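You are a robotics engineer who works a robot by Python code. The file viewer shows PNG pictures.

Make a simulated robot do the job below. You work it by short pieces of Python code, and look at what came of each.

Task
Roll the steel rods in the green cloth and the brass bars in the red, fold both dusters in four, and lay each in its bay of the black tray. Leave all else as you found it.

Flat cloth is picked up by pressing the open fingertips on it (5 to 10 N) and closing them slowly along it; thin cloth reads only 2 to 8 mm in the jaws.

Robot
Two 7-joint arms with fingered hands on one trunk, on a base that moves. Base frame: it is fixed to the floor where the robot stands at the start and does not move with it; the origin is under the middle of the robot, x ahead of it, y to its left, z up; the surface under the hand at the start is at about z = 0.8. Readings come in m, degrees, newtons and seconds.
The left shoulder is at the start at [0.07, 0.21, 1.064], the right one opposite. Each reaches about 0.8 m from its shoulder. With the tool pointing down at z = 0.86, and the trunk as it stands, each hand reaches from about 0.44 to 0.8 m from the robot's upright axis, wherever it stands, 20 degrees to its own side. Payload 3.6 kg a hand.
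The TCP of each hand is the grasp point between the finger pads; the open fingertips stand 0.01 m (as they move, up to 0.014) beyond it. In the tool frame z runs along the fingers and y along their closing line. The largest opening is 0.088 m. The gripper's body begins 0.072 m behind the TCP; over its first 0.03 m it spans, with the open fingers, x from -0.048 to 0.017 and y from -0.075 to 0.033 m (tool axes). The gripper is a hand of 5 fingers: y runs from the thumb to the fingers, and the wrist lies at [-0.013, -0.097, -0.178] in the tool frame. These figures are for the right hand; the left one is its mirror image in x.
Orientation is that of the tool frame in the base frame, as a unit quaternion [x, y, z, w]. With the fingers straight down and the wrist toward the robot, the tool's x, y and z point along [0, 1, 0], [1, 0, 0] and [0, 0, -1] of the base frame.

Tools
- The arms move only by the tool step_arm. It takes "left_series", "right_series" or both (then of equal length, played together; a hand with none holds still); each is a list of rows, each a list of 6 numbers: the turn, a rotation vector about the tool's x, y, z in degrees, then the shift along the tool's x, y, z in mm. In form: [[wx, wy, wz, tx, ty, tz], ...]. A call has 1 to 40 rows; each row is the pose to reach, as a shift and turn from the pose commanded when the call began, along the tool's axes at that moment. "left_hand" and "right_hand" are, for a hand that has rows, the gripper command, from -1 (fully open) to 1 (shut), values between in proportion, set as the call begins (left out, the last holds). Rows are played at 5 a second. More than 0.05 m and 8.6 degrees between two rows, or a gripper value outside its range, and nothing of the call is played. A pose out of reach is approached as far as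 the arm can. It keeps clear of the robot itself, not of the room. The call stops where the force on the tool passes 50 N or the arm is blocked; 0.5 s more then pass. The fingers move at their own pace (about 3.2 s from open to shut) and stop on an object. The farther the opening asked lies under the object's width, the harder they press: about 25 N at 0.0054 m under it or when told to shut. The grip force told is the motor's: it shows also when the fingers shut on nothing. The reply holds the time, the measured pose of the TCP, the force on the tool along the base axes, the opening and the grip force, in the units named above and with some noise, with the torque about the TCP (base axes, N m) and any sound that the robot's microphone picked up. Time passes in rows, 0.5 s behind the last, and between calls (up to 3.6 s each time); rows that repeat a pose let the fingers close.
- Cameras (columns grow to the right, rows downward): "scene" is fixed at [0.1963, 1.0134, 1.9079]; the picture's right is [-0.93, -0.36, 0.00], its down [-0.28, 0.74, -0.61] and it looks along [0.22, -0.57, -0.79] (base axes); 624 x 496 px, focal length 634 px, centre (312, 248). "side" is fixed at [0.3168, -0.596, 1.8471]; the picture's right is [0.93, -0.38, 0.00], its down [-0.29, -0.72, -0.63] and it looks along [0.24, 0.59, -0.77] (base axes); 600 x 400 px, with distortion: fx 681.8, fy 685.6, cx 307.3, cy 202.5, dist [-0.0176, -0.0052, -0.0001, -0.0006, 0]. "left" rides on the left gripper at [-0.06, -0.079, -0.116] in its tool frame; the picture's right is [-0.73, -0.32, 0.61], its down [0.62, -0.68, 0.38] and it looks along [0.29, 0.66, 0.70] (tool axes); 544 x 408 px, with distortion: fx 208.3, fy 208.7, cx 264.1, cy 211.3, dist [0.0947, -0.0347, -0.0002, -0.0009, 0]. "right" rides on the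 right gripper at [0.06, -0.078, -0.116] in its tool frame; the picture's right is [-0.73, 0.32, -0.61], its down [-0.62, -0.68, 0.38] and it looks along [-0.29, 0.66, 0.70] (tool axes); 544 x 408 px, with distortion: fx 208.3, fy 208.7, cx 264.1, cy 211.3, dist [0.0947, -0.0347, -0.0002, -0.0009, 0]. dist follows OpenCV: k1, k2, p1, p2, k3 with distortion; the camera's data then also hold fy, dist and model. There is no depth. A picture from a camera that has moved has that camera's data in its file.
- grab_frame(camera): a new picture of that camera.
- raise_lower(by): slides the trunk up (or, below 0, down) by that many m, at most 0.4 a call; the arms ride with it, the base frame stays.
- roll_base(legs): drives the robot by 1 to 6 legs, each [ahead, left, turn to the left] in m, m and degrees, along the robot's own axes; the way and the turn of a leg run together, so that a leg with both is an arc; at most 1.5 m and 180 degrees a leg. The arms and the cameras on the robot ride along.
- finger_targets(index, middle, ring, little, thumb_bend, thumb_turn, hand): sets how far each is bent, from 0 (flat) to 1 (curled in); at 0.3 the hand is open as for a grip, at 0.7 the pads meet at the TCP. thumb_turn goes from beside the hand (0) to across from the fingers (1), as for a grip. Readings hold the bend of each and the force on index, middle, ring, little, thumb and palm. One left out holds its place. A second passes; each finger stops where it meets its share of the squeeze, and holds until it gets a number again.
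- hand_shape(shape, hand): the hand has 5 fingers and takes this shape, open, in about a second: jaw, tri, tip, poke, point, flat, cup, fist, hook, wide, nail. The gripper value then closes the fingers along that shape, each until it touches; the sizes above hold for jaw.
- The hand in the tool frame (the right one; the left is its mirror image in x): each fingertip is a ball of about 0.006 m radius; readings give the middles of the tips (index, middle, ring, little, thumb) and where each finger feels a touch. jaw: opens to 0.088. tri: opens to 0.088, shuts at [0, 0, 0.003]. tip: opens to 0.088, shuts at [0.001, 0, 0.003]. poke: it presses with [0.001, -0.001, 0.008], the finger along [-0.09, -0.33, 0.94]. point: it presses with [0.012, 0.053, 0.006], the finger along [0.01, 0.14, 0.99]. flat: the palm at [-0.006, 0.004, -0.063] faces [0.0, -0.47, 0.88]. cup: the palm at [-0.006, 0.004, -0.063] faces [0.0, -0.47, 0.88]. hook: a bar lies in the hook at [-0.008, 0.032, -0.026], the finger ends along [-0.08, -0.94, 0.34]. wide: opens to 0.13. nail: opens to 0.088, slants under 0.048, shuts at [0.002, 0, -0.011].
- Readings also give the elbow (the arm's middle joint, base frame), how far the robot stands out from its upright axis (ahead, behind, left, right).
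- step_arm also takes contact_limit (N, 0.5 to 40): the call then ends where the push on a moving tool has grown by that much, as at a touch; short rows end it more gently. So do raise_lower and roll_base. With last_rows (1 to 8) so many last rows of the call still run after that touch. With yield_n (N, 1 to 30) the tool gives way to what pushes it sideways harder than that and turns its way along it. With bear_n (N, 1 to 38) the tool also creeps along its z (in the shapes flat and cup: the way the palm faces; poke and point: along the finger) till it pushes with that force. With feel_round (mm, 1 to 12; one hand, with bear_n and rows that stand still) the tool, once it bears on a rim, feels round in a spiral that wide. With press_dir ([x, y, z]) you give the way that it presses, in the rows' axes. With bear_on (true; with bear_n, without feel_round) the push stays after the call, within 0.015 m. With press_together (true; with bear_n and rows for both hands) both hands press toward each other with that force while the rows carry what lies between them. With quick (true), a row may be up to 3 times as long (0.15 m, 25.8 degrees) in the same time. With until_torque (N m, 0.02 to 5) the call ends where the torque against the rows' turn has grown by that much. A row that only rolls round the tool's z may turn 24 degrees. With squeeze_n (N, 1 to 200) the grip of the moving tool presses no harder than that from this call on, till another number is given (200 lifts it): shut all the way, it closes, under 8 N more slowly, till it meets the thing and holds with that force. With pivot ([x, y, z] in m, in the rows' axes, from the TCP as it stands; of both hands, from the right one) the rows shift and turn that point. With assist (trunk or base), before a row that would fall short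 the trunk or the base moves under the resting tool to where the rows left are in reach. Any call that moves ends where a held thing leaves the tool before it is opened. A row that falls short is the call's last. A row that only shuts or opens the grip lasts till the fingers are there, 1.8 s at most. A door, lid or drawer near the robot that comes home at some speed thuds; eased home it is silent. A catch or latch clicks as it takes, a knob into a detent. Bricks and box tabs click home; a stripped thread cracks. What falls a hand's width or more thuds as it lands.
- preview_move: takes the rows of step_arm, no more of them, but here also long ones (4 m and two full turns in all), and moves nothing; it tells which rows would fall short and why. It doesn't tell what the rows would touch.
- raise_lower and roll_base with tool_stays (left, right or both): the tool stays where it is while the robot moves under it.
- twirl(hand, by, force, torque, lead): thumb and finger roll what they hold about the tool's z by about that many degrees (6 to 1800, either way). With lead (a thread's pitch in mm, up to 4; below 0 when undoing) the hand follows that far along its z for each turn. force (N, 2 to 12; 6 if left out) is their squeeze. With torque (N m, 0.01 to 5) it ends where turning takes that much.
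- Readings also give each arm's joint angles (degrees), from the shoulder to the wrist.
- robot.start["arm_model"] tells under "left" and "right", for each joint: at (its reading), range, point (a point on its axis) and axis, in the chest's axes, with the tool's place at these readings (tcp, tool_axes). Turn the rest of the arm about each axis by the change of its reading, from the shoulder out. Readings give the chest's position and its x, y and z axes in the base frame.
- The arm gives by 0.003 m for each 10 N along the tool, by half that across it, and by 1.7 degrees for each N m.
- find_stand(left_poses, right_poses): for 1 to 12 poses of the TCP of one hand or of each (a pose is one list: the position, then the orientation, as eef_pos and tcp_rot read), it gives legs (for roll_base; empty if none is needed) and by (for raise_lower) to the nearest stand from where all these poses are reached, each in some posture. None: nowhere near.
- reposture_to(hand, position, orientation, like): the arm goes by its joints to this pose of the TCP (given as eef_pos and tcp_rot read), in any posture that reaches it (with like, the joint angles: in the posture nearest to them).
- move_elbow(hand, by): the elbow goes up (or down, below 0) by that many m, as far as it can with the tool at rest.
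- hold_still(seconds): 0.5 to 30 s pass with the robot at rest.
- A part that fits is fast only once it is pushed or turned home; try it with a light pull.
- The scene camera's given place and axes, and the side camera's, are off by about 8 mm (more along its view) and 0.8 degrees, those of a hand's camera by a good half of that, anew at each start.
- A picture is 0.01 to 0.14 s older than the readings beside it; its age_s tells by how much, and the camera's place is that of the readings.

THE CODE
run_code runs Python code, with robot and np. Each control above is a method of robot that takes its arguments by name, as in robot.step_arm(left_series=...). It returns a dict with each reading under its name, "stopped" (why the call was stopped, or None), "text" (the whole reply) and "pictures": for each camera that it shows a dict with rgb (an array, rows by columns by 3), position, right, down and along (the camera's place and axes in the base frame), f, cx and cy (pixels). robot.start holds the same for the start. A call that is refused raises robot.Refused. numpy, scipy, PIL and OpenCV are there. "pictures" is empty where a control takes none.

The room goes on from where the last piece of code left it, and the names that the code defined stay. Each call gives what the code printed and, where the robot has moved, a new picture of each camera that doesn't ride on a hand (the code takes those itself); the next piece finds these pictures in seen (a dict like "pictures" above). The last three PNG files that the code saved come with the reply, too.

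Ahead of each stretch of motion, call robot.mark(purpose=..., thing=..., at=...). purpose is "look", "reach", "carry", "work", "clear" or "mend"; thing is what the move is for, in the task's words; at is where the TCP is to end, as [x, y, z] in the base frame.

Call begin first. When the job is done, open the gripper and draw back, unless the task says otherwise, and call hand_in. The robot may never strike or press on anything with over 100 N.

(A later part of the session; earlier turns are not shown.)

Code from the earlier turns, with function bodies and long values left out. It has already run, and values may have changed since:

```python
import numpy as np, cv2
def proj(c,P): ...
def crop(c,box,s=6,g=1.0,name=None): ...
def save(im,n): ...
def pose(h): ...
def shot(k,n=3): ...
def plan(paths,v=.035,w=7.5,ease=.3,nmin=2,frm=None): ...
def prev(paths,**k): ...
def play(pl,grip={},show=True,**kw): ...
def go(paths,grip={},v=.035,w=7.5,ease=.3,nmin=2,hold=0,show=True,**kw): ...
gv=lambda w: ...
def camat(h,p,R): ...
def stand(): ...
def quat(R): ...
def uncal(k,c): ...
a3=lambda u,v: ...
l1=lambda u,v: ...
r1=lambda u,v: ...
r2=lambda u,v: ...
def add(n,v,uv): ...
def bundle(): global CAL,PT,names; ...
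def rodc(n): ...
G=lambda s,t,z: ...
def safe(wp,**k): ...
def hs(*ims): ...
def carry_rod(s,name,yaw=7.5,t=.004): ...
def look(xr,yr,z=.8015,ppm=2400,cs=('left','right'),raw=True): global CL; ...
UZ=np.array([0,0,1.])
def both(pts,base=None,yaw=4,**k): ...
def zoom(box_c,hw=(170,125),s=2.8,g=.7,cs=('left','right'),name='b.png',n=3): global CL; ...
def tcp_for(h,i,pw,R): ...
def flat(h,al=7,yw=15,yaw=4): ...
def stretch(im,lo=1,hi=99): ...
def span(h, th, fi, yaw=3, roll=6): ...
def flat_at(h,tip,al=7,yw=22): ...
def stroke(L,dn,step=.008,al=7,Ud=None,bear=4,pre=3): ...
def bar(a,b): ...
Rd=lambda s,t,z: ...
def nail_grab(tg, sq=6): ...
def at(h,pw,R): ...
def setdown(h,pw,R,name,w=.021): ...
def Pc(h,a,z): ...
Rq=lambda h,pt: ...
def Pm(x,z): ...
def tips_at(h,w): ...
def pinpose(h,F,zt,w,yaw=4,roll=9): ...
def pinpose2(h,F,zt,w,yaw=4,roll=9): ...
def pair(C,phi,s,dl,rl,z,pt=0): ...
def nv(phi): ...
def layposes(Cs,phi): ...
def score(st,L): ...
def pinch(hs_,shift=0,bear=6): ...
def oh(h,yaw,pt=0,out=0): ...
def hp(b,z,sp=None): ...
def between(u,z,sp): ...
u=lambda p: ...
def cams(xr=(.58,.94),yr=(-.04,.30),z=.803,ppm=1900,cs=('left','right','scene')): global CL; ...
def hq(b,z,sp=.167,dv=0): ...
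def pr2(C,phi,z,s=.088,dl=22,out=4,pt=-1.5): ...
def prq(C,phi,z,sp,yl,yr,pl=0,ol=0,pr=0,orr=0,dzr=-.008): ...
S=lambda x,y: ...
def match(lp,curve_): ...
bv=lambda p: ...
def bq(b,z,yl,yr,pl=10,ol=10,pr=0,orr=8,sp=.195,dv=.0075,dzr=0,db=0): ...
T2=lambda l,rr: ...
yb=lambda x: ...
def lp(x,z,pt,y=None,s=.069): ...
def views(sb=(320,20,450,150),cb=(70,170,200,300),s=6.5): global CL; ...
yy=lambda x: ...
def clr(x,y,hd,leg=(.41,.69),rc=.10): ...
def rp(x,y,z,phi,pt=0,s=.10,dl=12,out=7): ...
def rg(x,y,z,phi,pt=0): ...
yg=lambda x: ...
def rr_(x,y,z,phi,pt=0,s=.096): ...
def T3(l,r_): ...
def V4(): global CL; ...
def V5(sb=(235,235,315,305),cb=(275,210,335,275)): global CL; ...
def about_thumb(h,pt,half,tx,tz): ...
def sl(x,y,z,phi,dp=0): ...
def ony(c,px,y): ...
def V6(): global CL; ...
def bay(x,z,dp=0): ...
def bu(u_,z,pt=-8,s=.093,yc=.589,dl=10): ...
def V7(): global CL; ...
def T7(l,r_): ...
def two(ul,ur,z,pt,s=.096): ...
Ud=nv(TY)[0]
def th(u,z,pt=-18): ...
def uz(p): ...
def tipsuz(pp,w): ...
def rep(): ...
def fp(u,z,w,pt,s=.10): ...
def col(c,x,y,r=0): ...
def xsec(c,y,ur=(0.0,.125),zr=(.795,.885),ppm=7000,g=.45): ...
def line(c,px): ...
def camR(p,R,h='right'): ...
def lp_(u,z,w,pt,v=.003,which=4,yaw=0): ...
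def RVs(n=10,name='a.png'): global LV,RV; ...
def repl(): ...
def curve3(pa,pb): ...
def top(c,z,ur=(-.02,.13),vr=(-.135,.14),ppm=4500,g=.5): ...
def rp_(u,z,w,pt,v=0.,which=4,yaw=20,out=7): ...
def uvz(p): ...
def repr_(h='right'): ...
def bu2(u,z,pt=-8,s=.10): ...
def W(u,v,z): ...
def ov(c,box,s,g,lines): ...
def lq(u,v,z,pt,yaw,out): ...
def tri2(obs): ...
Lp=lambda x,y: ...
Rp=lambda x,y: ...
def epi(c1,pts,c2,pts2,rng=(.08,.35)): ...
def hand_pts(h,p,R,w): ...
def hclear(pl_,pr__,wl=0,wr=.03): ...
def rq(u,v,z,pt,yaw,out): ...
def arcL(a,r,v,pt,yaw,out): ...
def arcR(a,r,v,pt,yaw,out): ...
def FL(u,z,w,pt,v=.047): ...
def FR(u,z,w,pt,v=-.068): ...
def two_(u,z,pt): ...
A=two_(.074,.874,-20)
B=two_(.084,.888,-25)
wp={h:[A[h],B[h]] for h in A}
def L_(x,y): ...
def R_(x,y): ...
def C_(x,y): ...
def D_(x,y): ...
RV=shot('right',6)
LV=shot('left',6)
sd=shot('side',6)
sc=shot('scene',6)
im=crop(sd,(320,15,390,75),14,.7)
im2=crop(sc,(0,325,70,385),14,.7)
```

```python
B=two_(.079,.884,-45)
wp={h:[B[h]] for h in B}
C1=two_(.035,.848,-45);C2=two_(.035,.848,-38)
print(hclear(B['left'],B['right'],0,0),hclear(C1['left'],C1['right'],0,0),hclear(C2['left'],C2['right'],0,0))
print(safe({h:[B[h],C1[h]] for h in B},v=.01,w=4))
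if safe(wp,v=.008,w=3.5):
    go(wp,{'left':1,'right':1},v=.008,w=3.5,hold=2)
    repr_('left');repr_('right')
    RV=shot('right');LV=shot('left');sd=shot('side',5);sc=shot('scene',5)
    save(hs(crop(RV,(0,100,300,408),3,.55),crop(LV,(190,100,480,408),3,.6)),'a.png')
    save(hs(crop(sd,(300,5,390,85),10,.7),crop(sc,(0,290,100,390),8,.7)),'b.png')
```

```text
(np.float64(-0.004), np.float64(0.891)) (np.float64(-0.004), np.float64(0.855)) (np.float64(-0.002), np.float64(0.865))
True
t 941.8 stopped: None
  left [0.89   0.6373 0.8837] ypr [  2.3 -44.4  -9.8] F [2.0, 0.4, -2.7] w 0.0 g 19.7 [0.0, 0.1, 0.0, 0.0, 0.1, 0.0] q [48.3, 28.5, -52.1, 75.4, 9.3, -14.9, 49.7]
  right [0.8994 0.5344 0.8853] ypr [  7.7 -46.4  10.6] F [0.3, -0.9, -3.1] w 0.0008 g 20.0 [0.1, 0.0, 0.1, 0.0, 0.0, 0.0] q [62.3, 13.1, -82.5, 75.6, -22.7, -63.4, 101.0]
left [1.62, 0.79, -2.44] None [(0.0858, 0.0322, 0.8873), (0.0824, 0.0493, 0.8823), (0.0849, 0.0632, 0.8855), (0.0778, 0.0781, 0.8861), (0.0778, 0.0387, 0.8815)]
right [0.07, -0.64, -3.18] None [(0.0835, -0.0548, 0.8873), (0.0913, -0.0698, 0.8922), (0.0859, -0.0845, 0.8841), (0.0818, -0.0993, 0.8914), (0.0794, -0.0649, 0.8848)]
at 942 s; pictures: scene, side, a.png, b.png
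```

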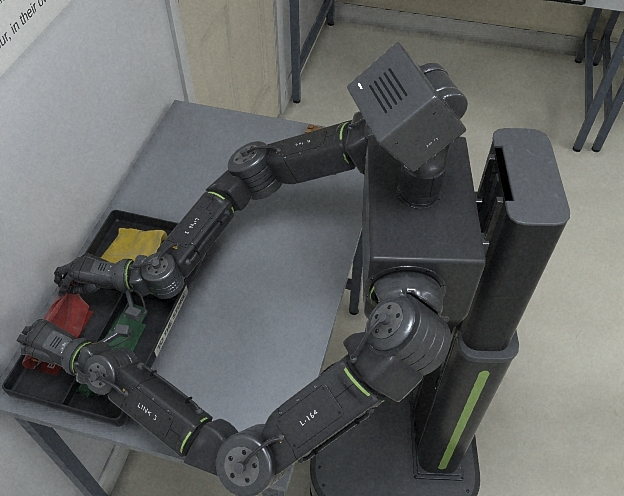

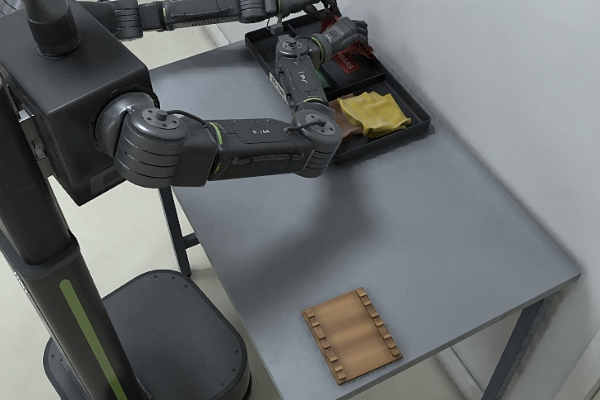

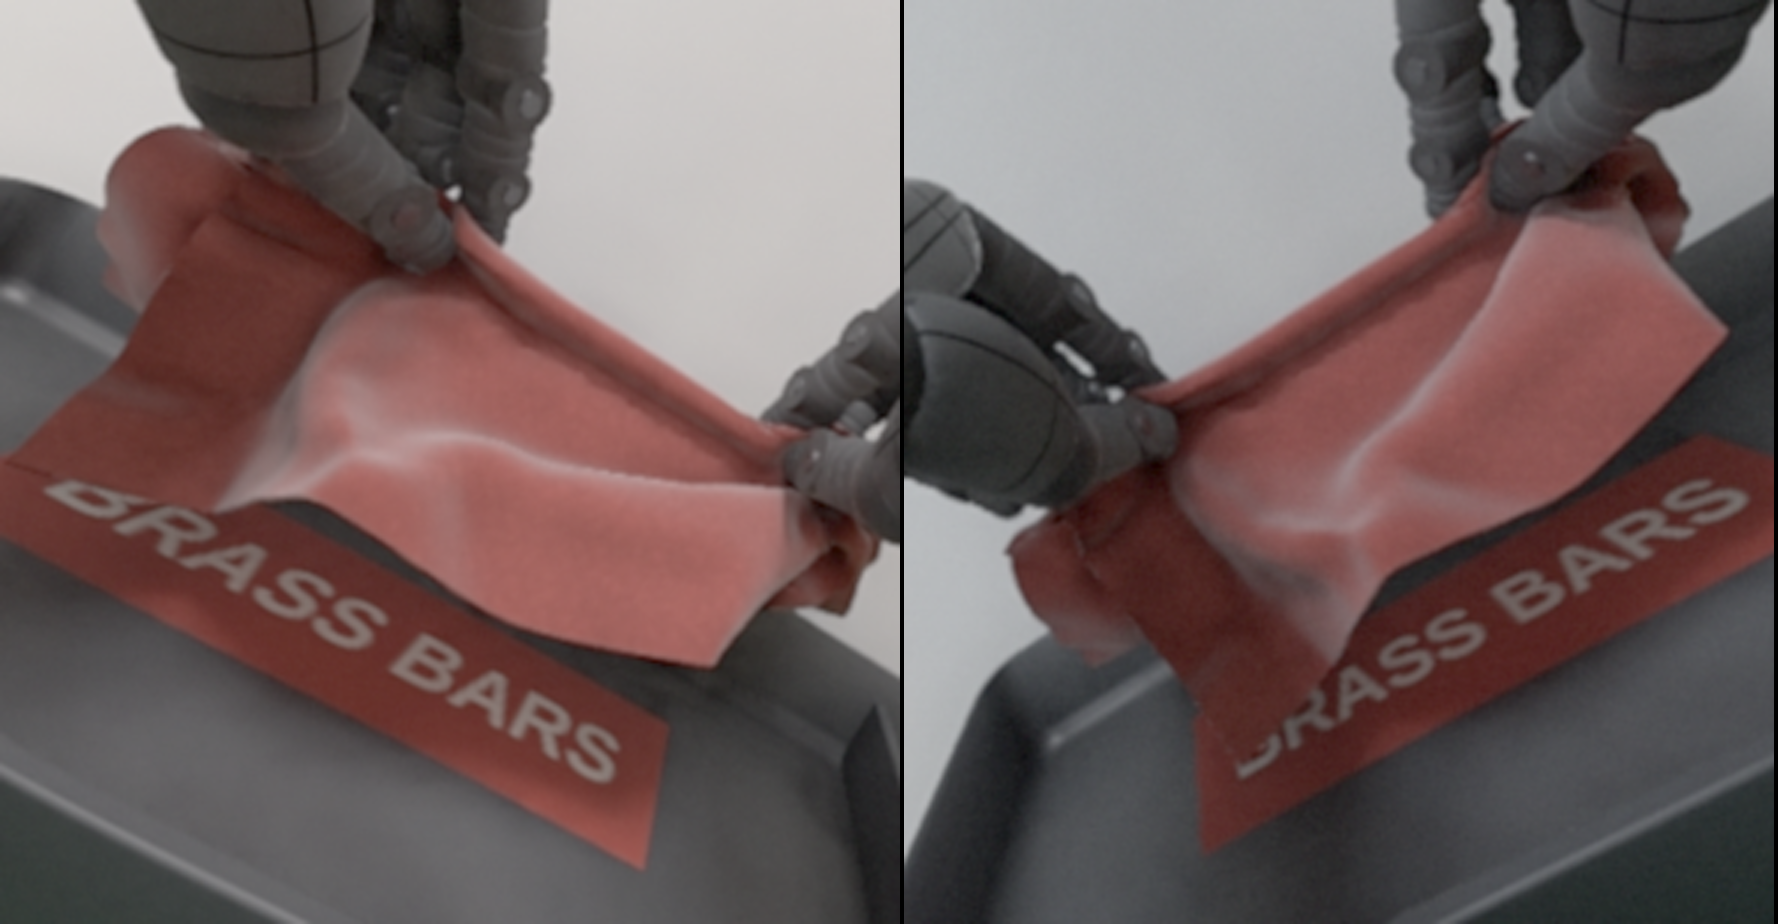

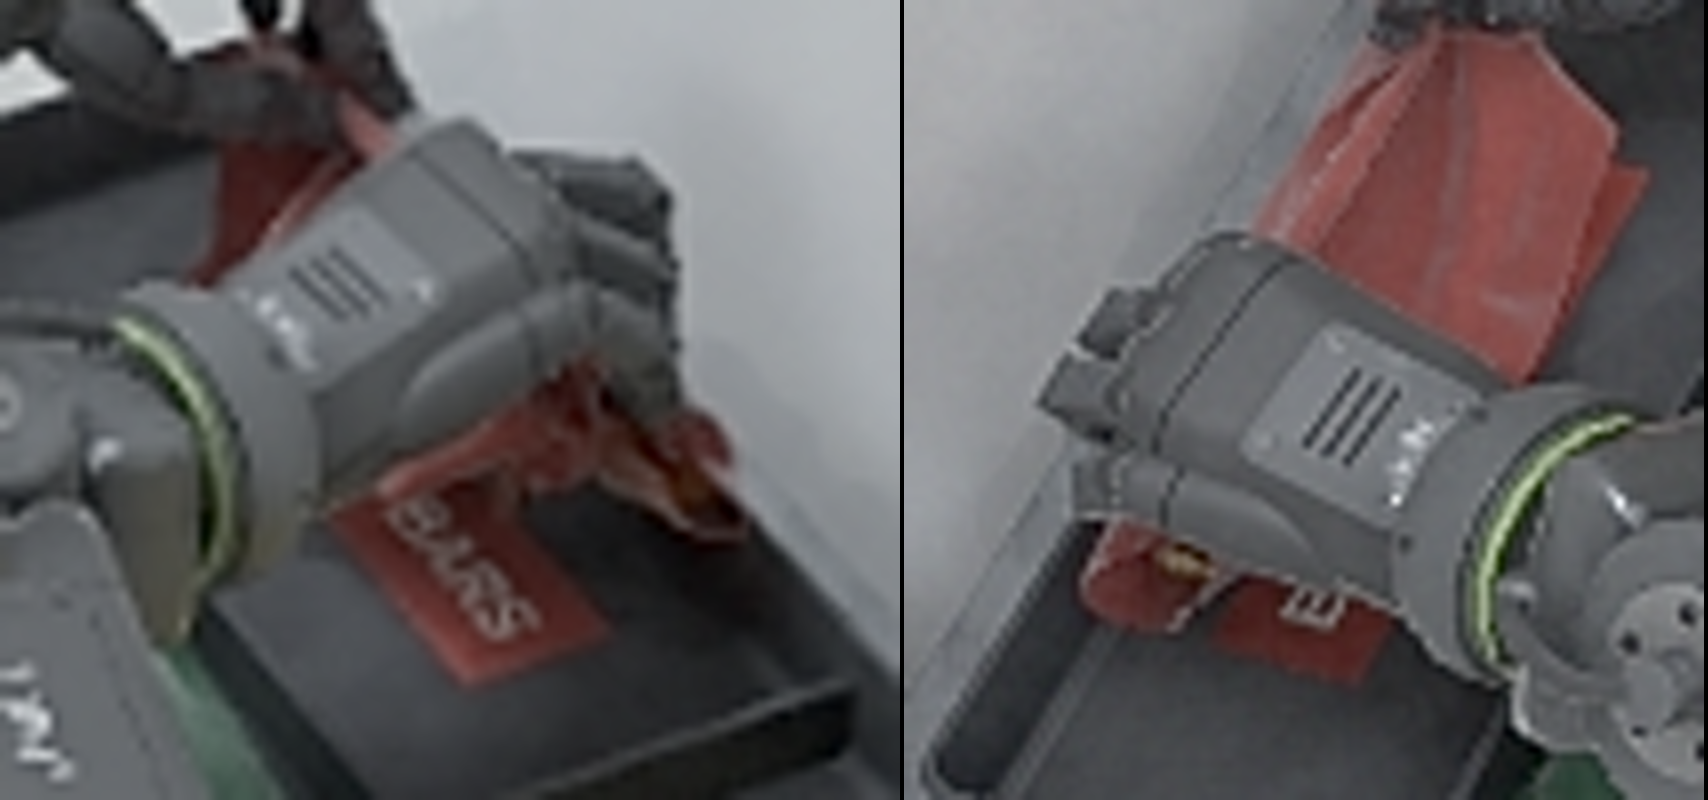

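```python
def L_(x,y): return np.array((x-904,y))/3+(190,100)
def R_(x,y): return np.array((x,y))/3+(0,100)
def C_(x,y): return np.array((x-904,y))/8+(0,290)-.44
def D_(x,y): return np.array((x,y))/10+(300,5)-.45
print('hem R',tri2([(LV,L_(1727,330)),(RV,R_(712,665)),(sc,C_(1617,135))]))
print('hem mid',tri2([(LV,L_(1540,505)),(RV,R_(478,605)),(sc,C_(1552,322))]))
print('hem arch',tri2([(LV,L_(1385,578)),(RV,R_(305,498))]))
print('hem kink',tri2([(LV,L_(1328,668)),(RV,R_(218,512))]))
print('hem L',tri2([(LV,L_(1250,762)),(RV,R_(8,462))]))
print('bottom R end',tri2([(sd,D_(742,535)),(RV,R_(845,612))]))
print(uvz(LV['position']),uvz(RV['position']))
```

```text
hem R ((0.0364, -0.0605, 0.8535), array([-1. , -1.7, -1. ,  1.8, -0.2,  0.1]))
hem mid ((0.0373, -0.0212, 0.8423), array([-1.3, -1.4, -1.3,  1.8, -0.4, -3.8]))
hem arch ((0.0311, 0.0083, 0.8487), array([-1.2, -1.8, -0.8,  1.7]))
hem kink ((0.06, 0.0301, 0.8199), array([-1.3, -1.8, -0.7,  1.8]))
hem L ((0.0391, 0.0499, 0.8265), array([-1.4, -1.8, -0.8,  1.7]))
bottom R end ((0.103, -0.1049, 0.8494), array([ 0.2, -0.8, -0. ,  0.3]))
(-0.077, 0.0088, 0.9153) (-0.0703, -0.028, 0.9141)
at 942 s; pictures: none, as the robot has not moved
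```

```python
path=[(.068,.864,-33),(.056,.853,-25),(.044,.855,-21),(.031,.864,-19),(.019,.872,-17),(.013,.873,-16)]
P=[two_(*a) for a in path]
wp={h:[p[h] for p in P] for h in ('left','right')}
P2=[two_(*a) for a in [(.015,.862,-15),(.0155,.847,-14)]]
wp2={h:[p[h] for p in P2] for h in ('left','right')}
if safe({h:wp[h]+wp2[h] for h in wp},v=.01,w=4):
    robot.mark(purpose='carry',thing='red cloth with the brass bars',at=list(wp2['left'][-1][0]))
    pl=plan(wp,v=.009,w=4,ease=.2);pl2=plan(wp2,v=.005,frm={h:wp[h][-1] for h in wp})
    for h in pl: pl[h]+=pl2[h]+[pl2[h][-1]]*2
    print(len(pl['left']))
    play(pl,{'left':1,'right':1},squeeze_n=23)
    repr_('left');repr_('right')
    RV=shot('right');LV=shot('left');sd=shot('side',5);sc=shot('scene',5)
    save(hs(crop(RV,(20,100,320,408),3,.55),crop(LV,(190,100,480,408),3,.6)),'a.png')
    save(hs(crop(sd,(290,15,390,105),9,.7),crop(sc,(10,290,120,400),8,.7)),'b.png')
```

```text
27
t 949.1 stopped: None
  left [0.8269 0.6298 0.8485] ypr [ -2.8 -14.5  -7.2] F [0.6, 0.3, 1.0] w 0.0 g 22.7 [0.0, 0.1, 0.1, 0.0, 0.1, 0.0] q [72.7, 38.4, -85.6, 82.9, 52.8, -33.6, 40.1]
  right [0.836  0.5282 0.8491] ypr [ 13.2 -16.1   7.1] F [-0.4, -0.9, -0.3] w 0.0008 g 22.7 [0.0, 0.1, 0.0, 0.0, 0.1, 0.0] q [65.4, 15.2, -78.6, 83.9, 15.7, -70.0, 80.8]
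left [0.46, 0.14, 0.81] None [(0.0238, 0.0305, 0.8458), (0.0183, 0.0452, 0.8447), (0.0233, 0.061, 0.8487), (0.0187, 0.076, 0.8537), (0.0132, 0.0352, 0.8466)]
right [-0.34, -1.06, -0.54] None [(0.0209, -0.0559, 0.8466), (0.0296, -0.0702, 0.8502), (0.0211, -0.0839, 0.8472), (0.0238, -0.0985, 0.8558), (0.0167, -0.0671, 0.8488)]
at 949 s; pictures: scene, side, a.png, b.png
```

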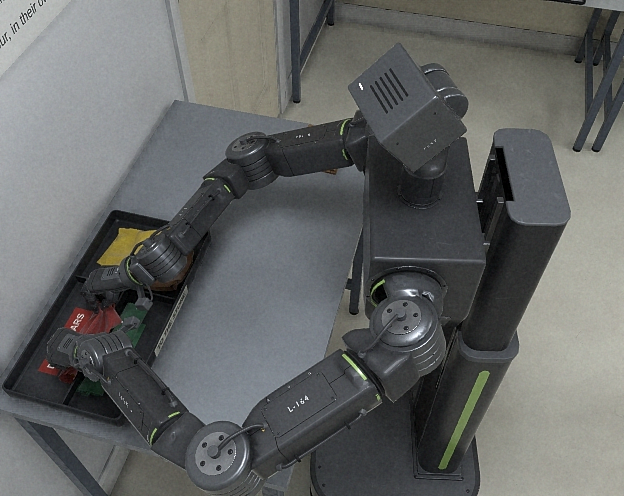

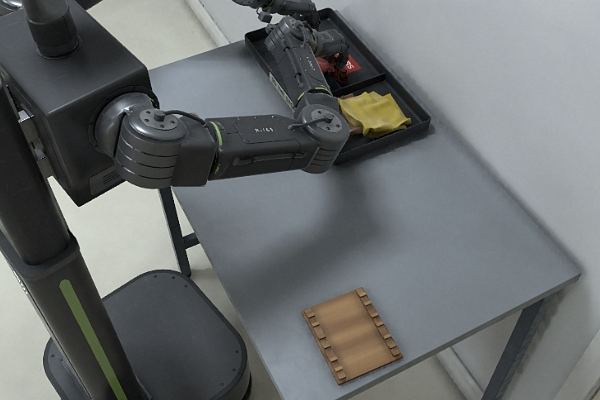

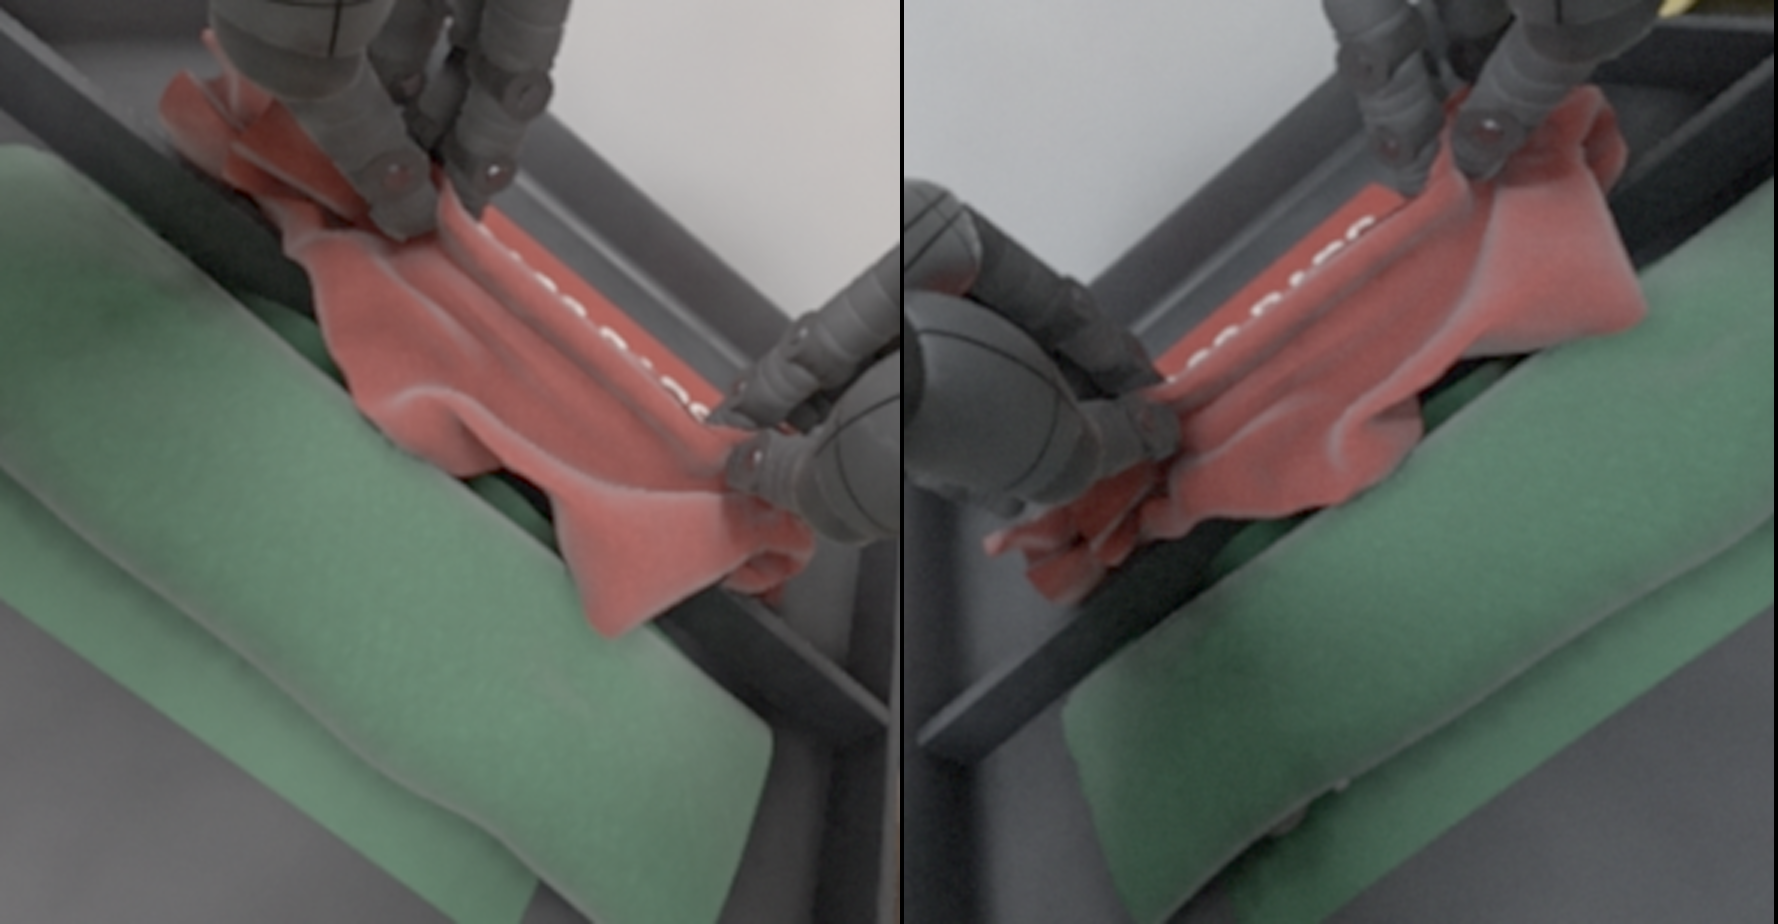

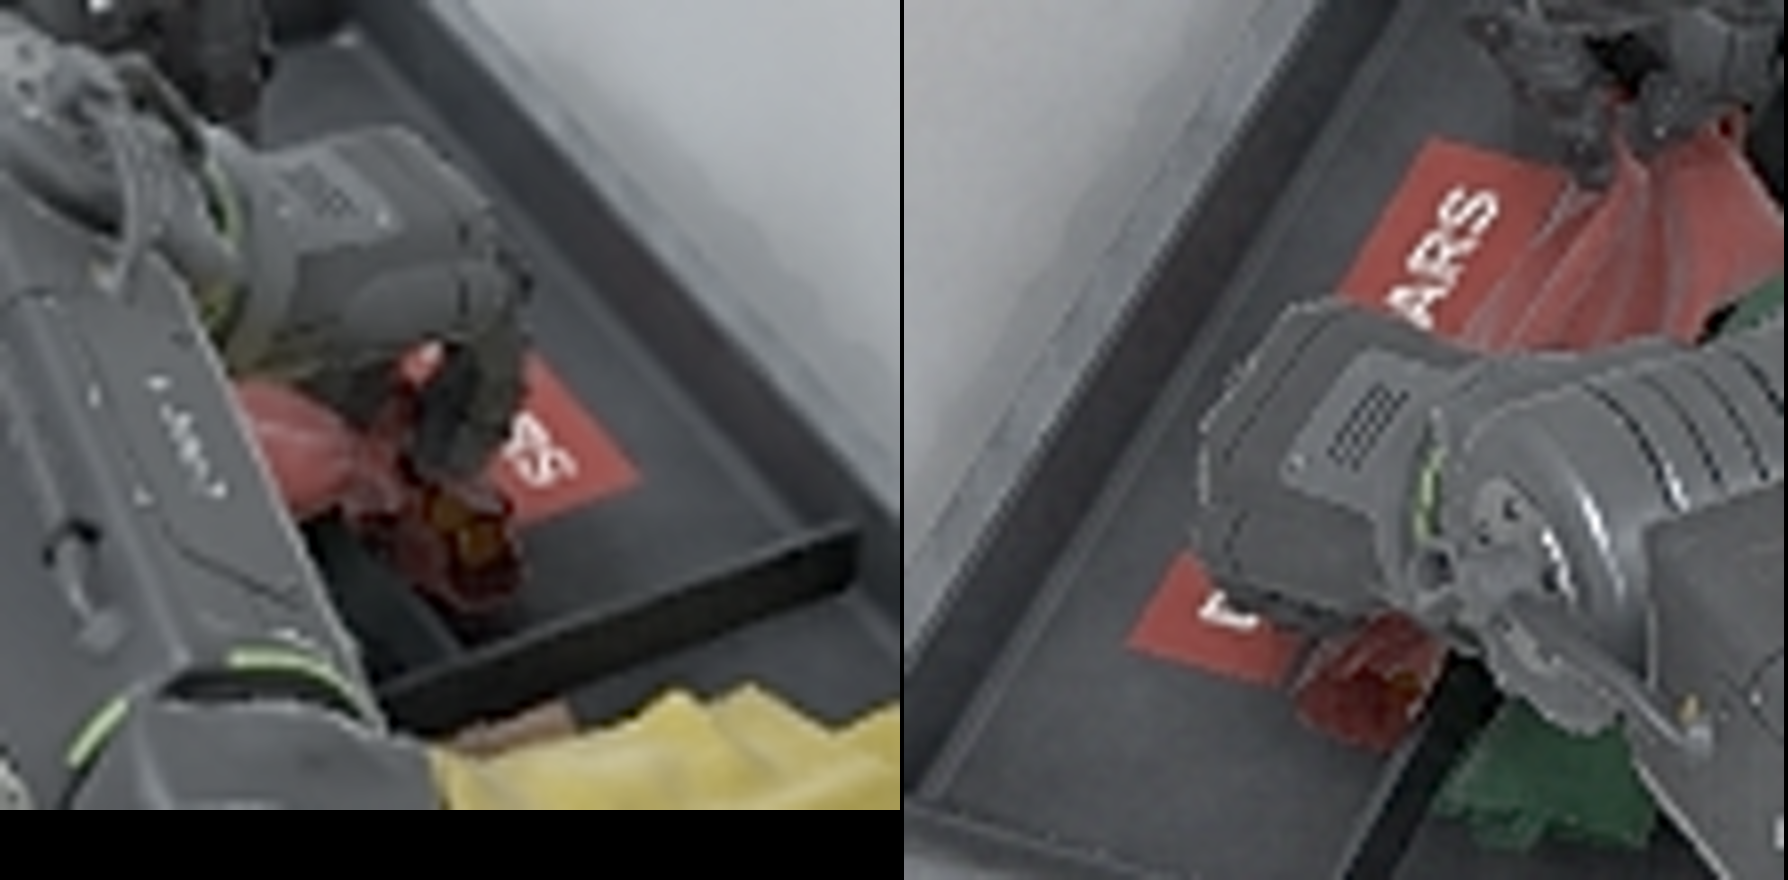

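```python
path=[(.032,.854,-15),(.052,.856,-17),(.068,.853,-19),(.067,.846,-21),(.057,.8425,-22)]
P=[two_(*a) for a in path]
wp={h:[p[h] for p in P] for h in ('left','right')}
if safe(wp,v=.01,w=4):
    robot.mark(purpose='mend',thing='red cloth with the brass bars',at=list(two_(.016,.845,-15)['left'][0]))
    go(wp,{'left':1,'right':1},v=.008,w=4,ease=.2,hold=2)
    repr_('left');repr_('right')
    RV=shot('right');LV=shot('left');sd=shot('side',5);sc=shot('scene',5)
    save(hs(crop(RV,(20,100,320,408),3,.55),crop(LV,(190,100,480,408),3,.6)),'a.png')
    save(hs(crop(sd,(290,15,390,105),9,.7),crop(sc,(10,290,120,400),8,.7)),'b.png')
```

```text
t 952.2 stopped: None
  left [0.8682 0.6349 0.8419] ypr [ -2.  -21.3  -7.5] F [1.1, 0.1, 0.9] w 0.0 g 23.0 [0.0, 0.0, 0.0, 0.0, 0.0, 0.0] q [69.0, 32.9, -81.9, 72.4, 48.1, -25.4, 38.5]
  right [0.8783 0.5318 0.8435] ypr [ 12.1 -23.8   7.7] F [0.8, 0.4, 0.7] w 0.0008 g 22.9 [0.0, 0.0, 0.0, 0.0, 0.0, 0.1] q [64.7, 13.4, -79.8, 75.5, 6.5, -61.8, 84.5]
left [0.7, -0.17, 1.31] None [(0.0657, 0.0318, 0.8404), (0.0602, 0.0465, 0.8383), (0.0646, 0.0624, 0.8426), (0.0593, 0.0774, 0.8466), (0.0551, 0.0364, 0.8399)]
right [0.63, -0.15, 0.11] None [(0.0637, -0.0563, 0.842), (0.0717, -0.0708, 0.8463), (0.0635, -0.0842, 0.8418), (0.0648, -0.0992, 0.8502), (0.0591, -0.0674, 0.8432)]
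at 952 s; pictures: scene, side, a.png, b.png
```

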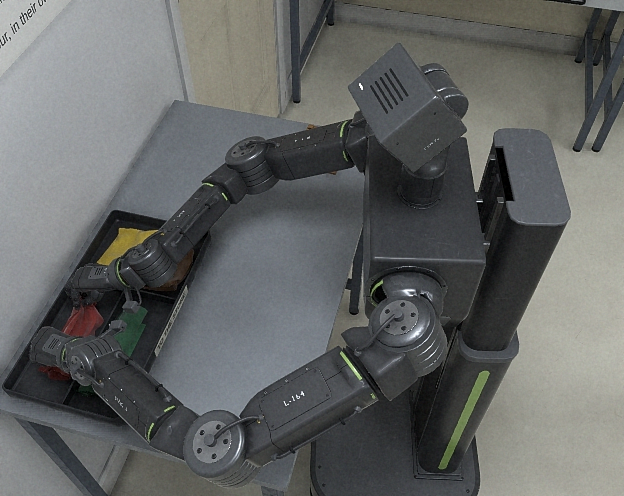

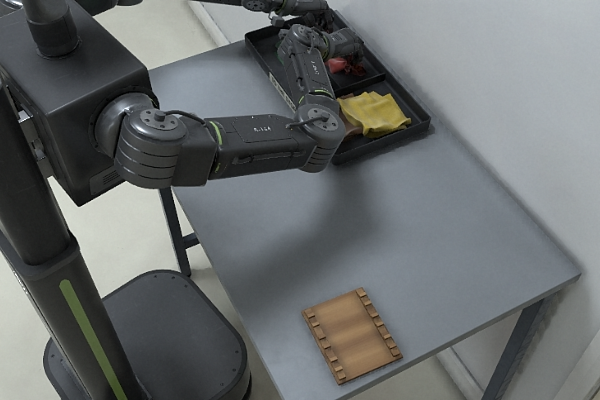

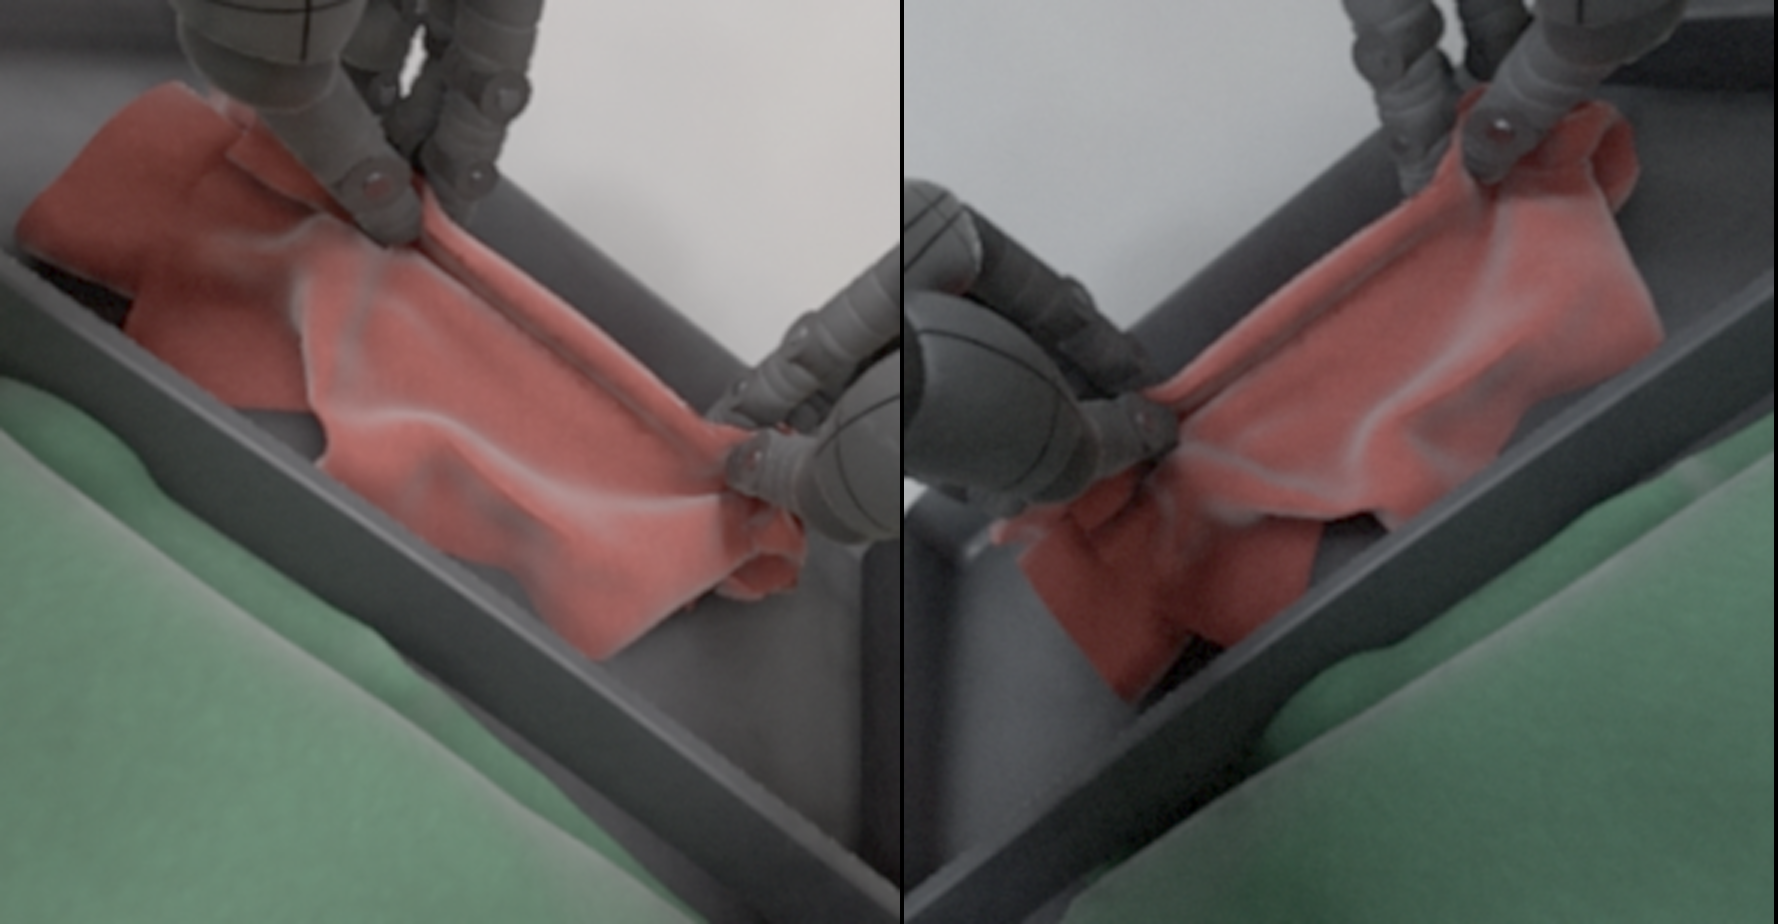

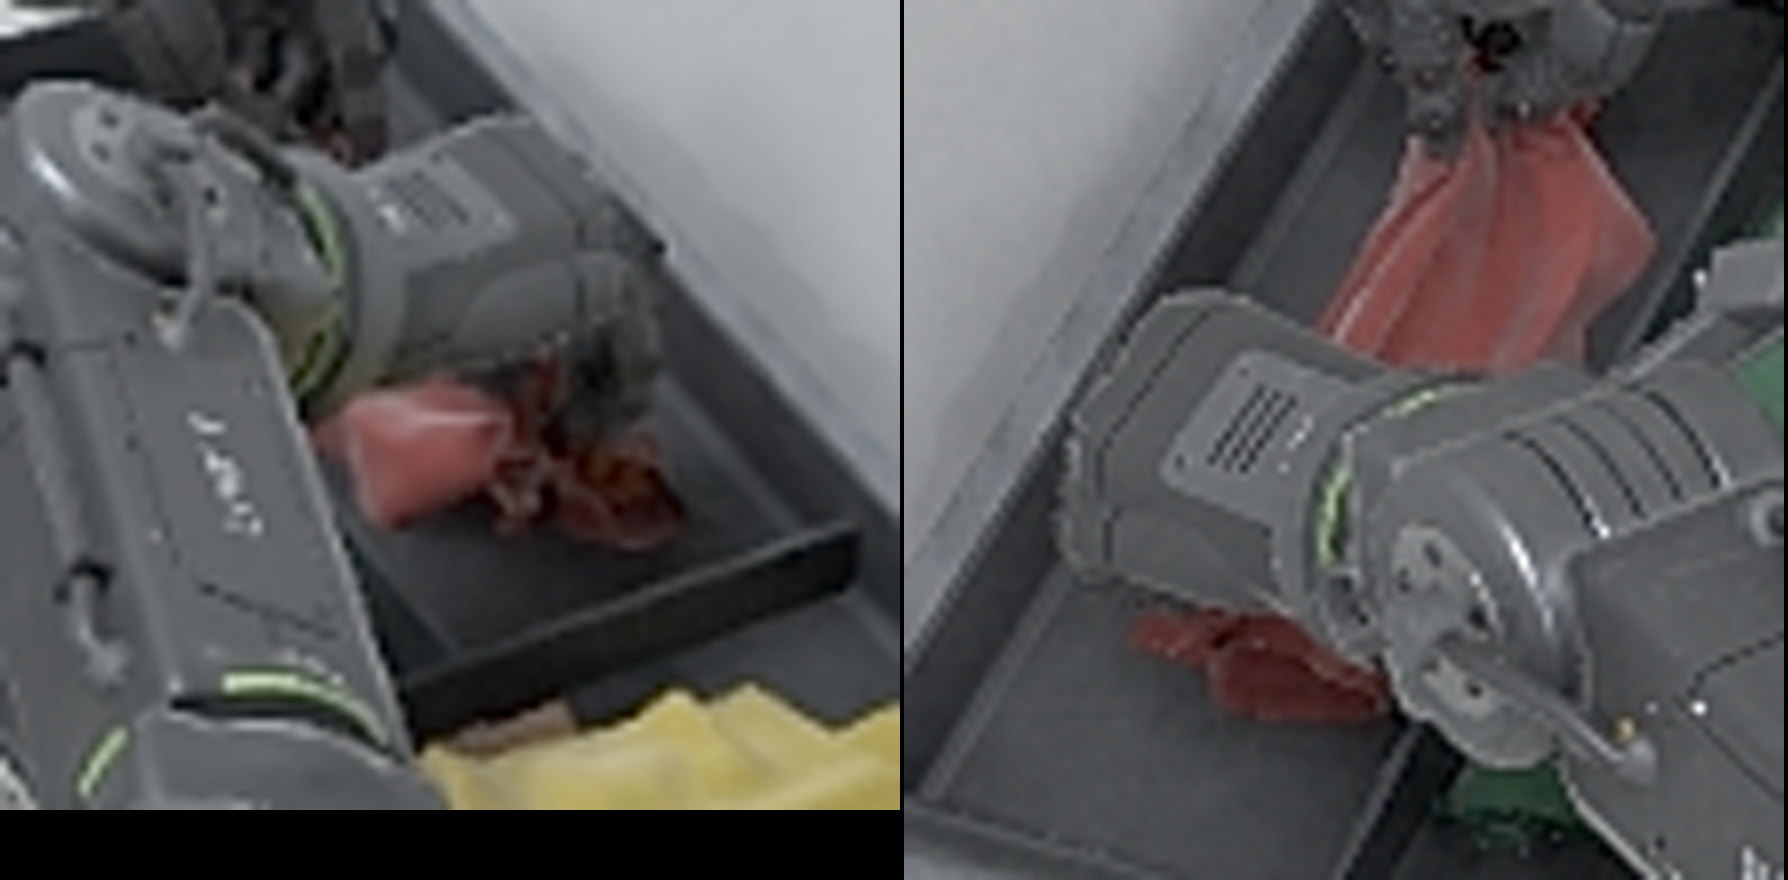

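```python
RV=shot('right',8);LV=shot('left',8);sd=shot('side',8);sc=shot('scene',8)
save(hs(crop(RV,(15,105,195,275),5.2,.5),crop(LV,(205,230,375,350),5.2,.45)),'a.png')
im2=crop(sc,(25,355,85,395),16,.55)
for u_ in (.01,.03,.05,.07):
    for z_ in (.8035,.82,.84):
        q=(proj(sc,W(u_,.09,z_))[0]-(25,355)+.5)*16;cv2.circle(im2,tuple(int(x) for x in q),3,(0,255,0) if z_!=.82 else (255,255,0),-1)
im=crop(sd,(320,48,375,85),16,.55)
for u_ in (.01,.03,.05,.07):
    for z_ in (.8035,.82,.84):
        q=(proj(sd,W(u_,-.085,z_))[0]-(320,48)+.5)*16;cv2.circle(im,tuple(int(x) for x in q),3,(0,255,0) if z_!=.82 else (255,255,0),-1)
save(np.vstack([hs(im,im2)[:,:1800],np.pad(top(RV,.815,ur=(-.01,.1)),((0,0),(0,1800-1237),(0,0)))]),'b.png')
```

```text
at 952 s; pictures: a.png, b.png
```

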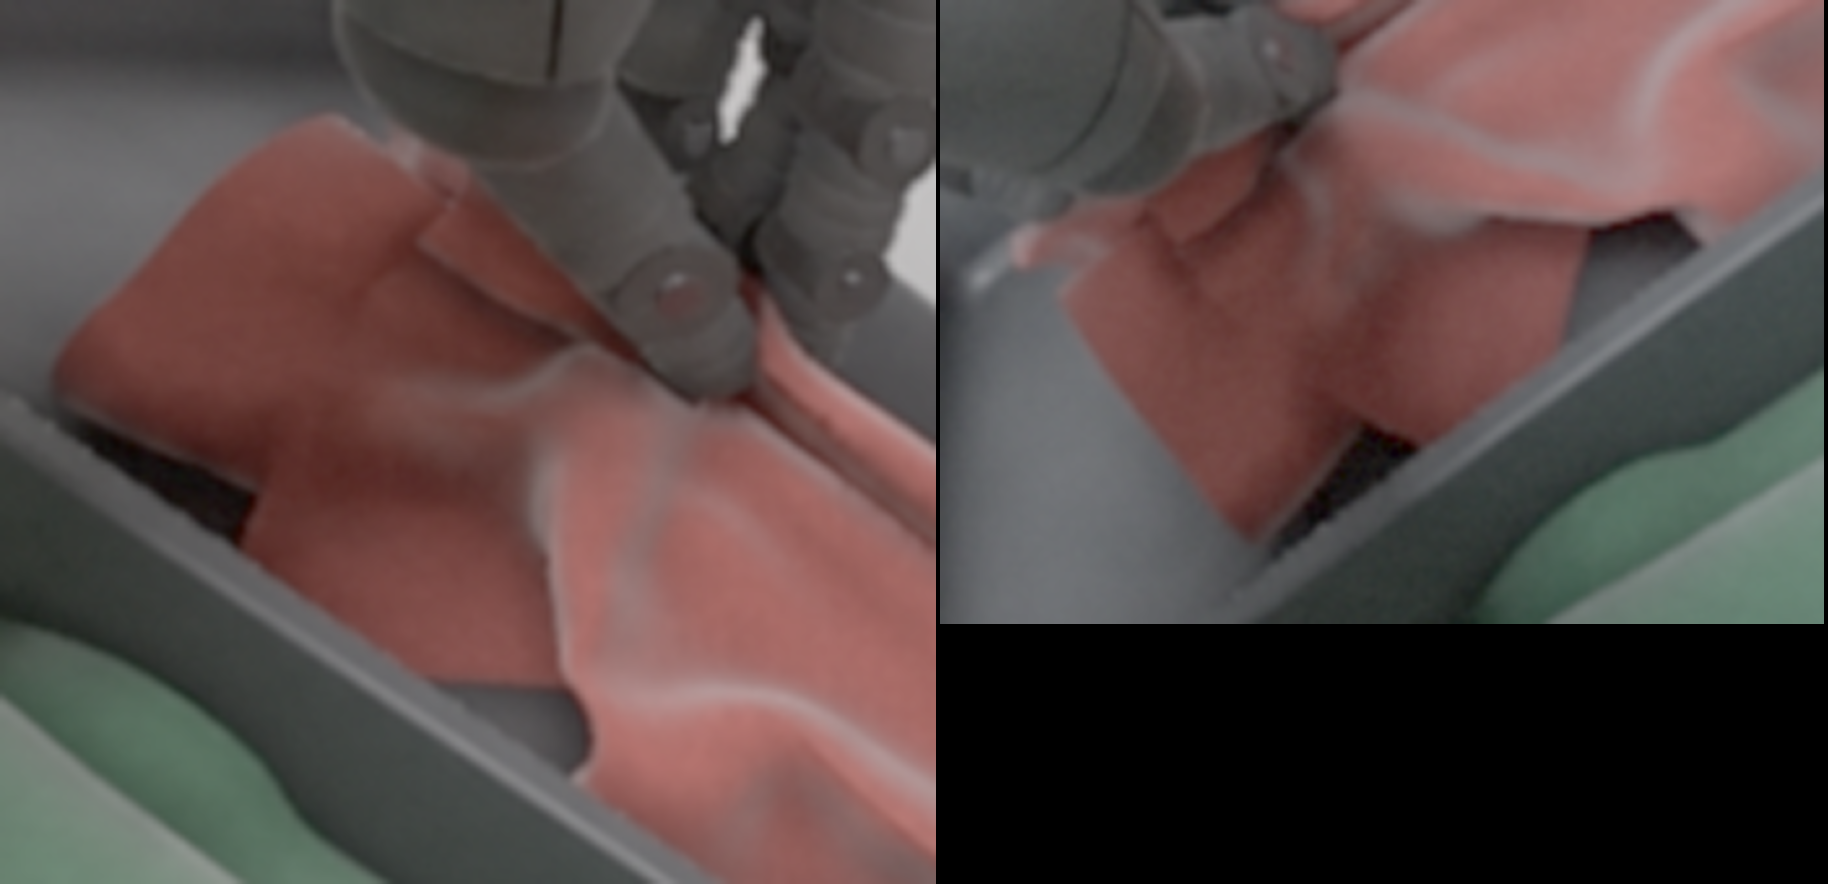

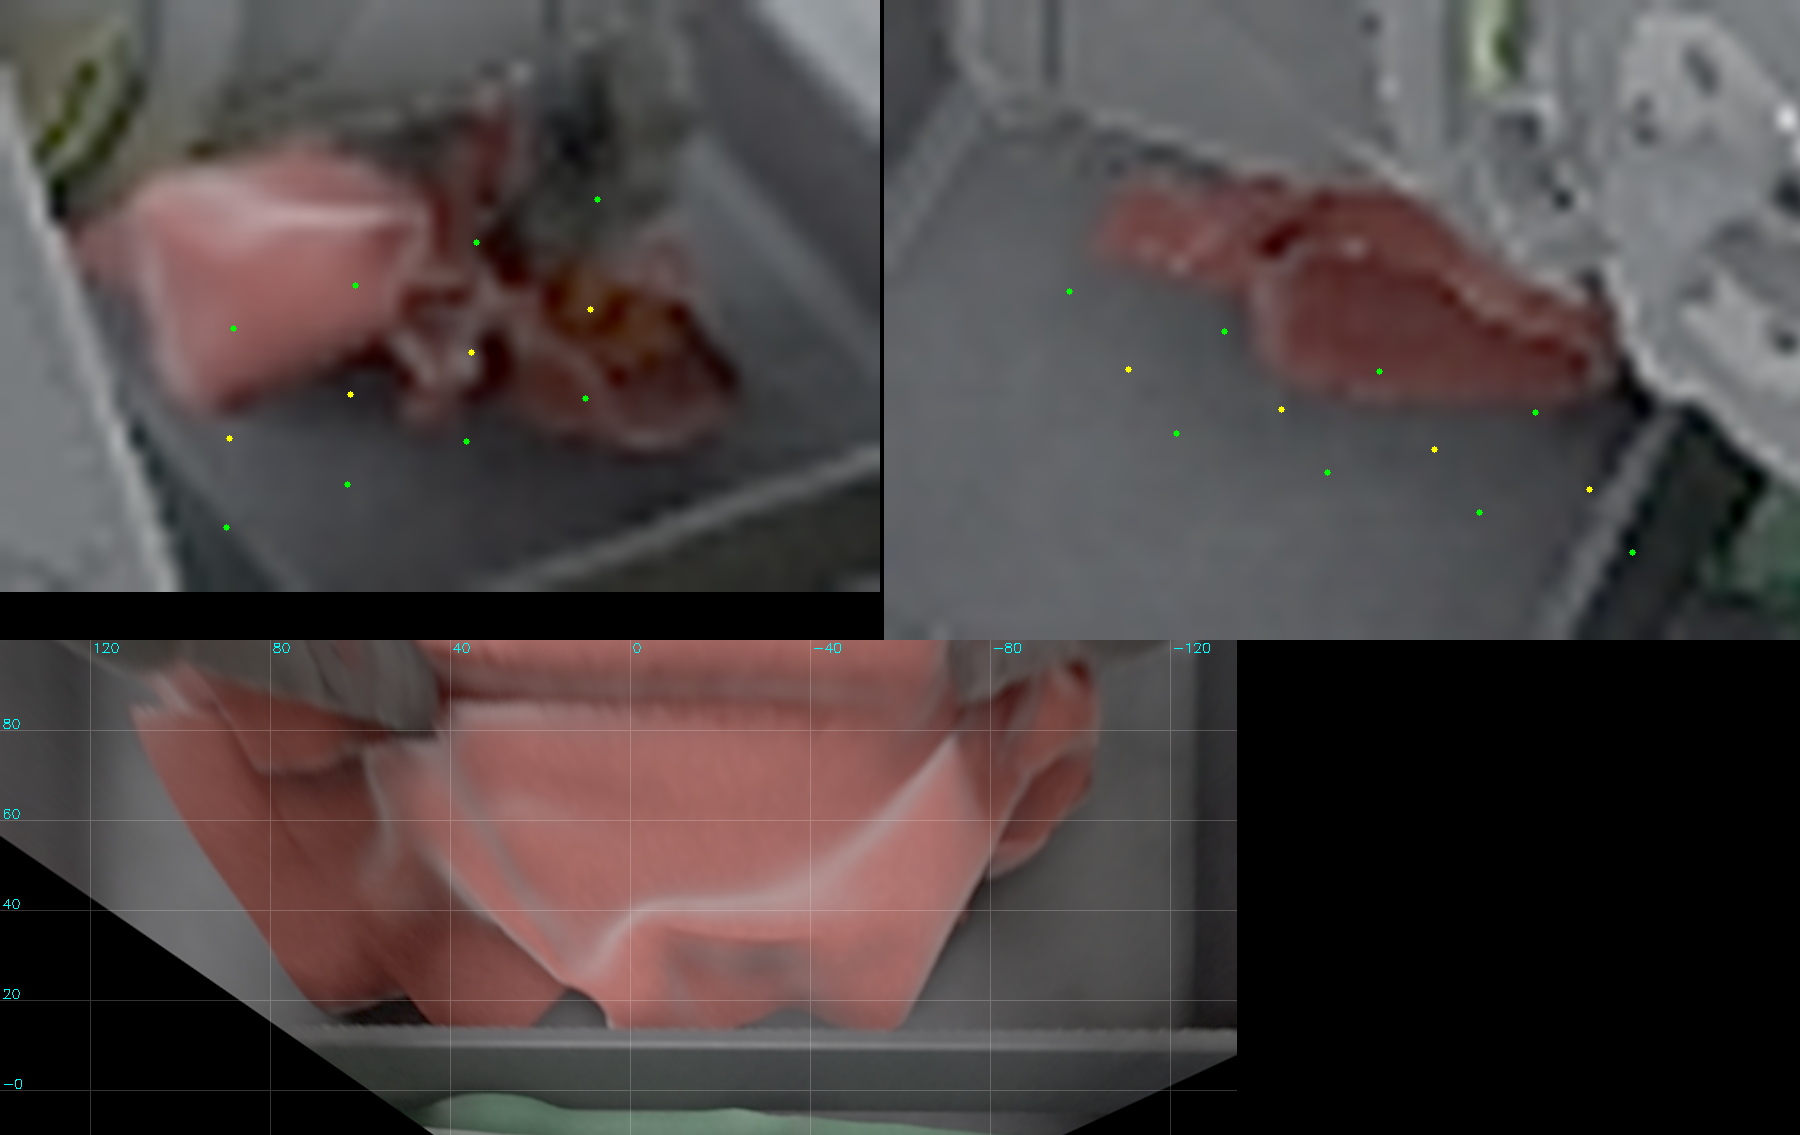

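```python
pR=[(.050,.850,-22),(.037,.851,-20),(.027,.851,-18),(.040,.848,-16),(.058,.839,-14),(.073,.831,-13)]
pL=[(.052,.843,-20),(.045,.843,-18),(.040,.843,-16),(.048,.841,-14),(.060,.836,-12),(.073,.830,-11)]
wR=[rq(u_,-.0620,z_,pt_,15.3,7) for u_,z_,pt_ in pR];wL=[lq(u_,.0400,z_,pt_,-4.7,7) for u_,z_,pt_ in pL]
w1={'left':wL[:3],'right':wR[:3]};w2={'left':wL[3:],'right':wR[3:]}
if safe({'left':wL,'right':wR},v=.01,w=4):
    robot.mark(purpose='work',thing='red cloth with the brass bars',at=list(wL[-1][0]))
    pl=plan(w1,v=.007,w=4);pl2=plan(w2,v=.007,w=4,frm={h:w1[h][-1] for h in w1})
    for h in pl: pl[h]+=pl2[h]+[pl2[h][-1]]*2
    print(len(pl['left']))
    play(pl,{'left':1,'right':1})
    repr_('left');repr_('right')
    RV=shot('right');LV=shot('left');sd=shot('side',5);sc=shot('scene',5)
    save(hs(crop(RV,(20,100,320,408),3,.55),crop(LV,(190,100,480,408),3,.6)),'a.png')
    save(hs(crop(sd,(290,15,390,105),9,.7),crop(sc,(10,290,120,400),8,.7)),'b.png')
```

```text
19
t 956.1 stopped: None
  left [0.8844 0.6354 0.8304] ypr [ -3.4 -11.3  -7. ] F [-0.4, -0.4, 0.7] w 0.0 g 22.9 [0.0, 0.0, 0.0, 0.0, 0.1, 0.1] q [74.6, 24.9, -86.4, 57.4, 73.4, -31.3, 17.3]
  right [0.8939 0.5336 0.8314] ypr [ 13.7 -13.2   6.9] F [-1.6, -0.8, 1.1] w 0.0003 g 23.7 [0.0, 0.1, 0.1, 0.0, 0.1, 0.1] q [67.5, 9.8, -77.2, 63.9, 22.6, -57.9, 71.9]
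left [0.05, -0.05, 0.41] None [(0.0813, 0.0307, 0.8272), (0.0759, 0.0455, 0.8265), (0.0813, 0.0612, 0.8304), (0.0771, 0.0762, 0.8358), (0.0708, 0.0355, 0.8286)]
right [-1.37, -0.74, 1.17] None [(0.0778, -0.0561, 0.8297), (0.0883, -0.0699, 0.8297), (0.0794, -0.0838, 0.8295), (0.0826, -0.0984, 0.838), (0.0748, -0.067, 0.831)]
at 956 s; pictures: scene, side, a.png, b.png
```

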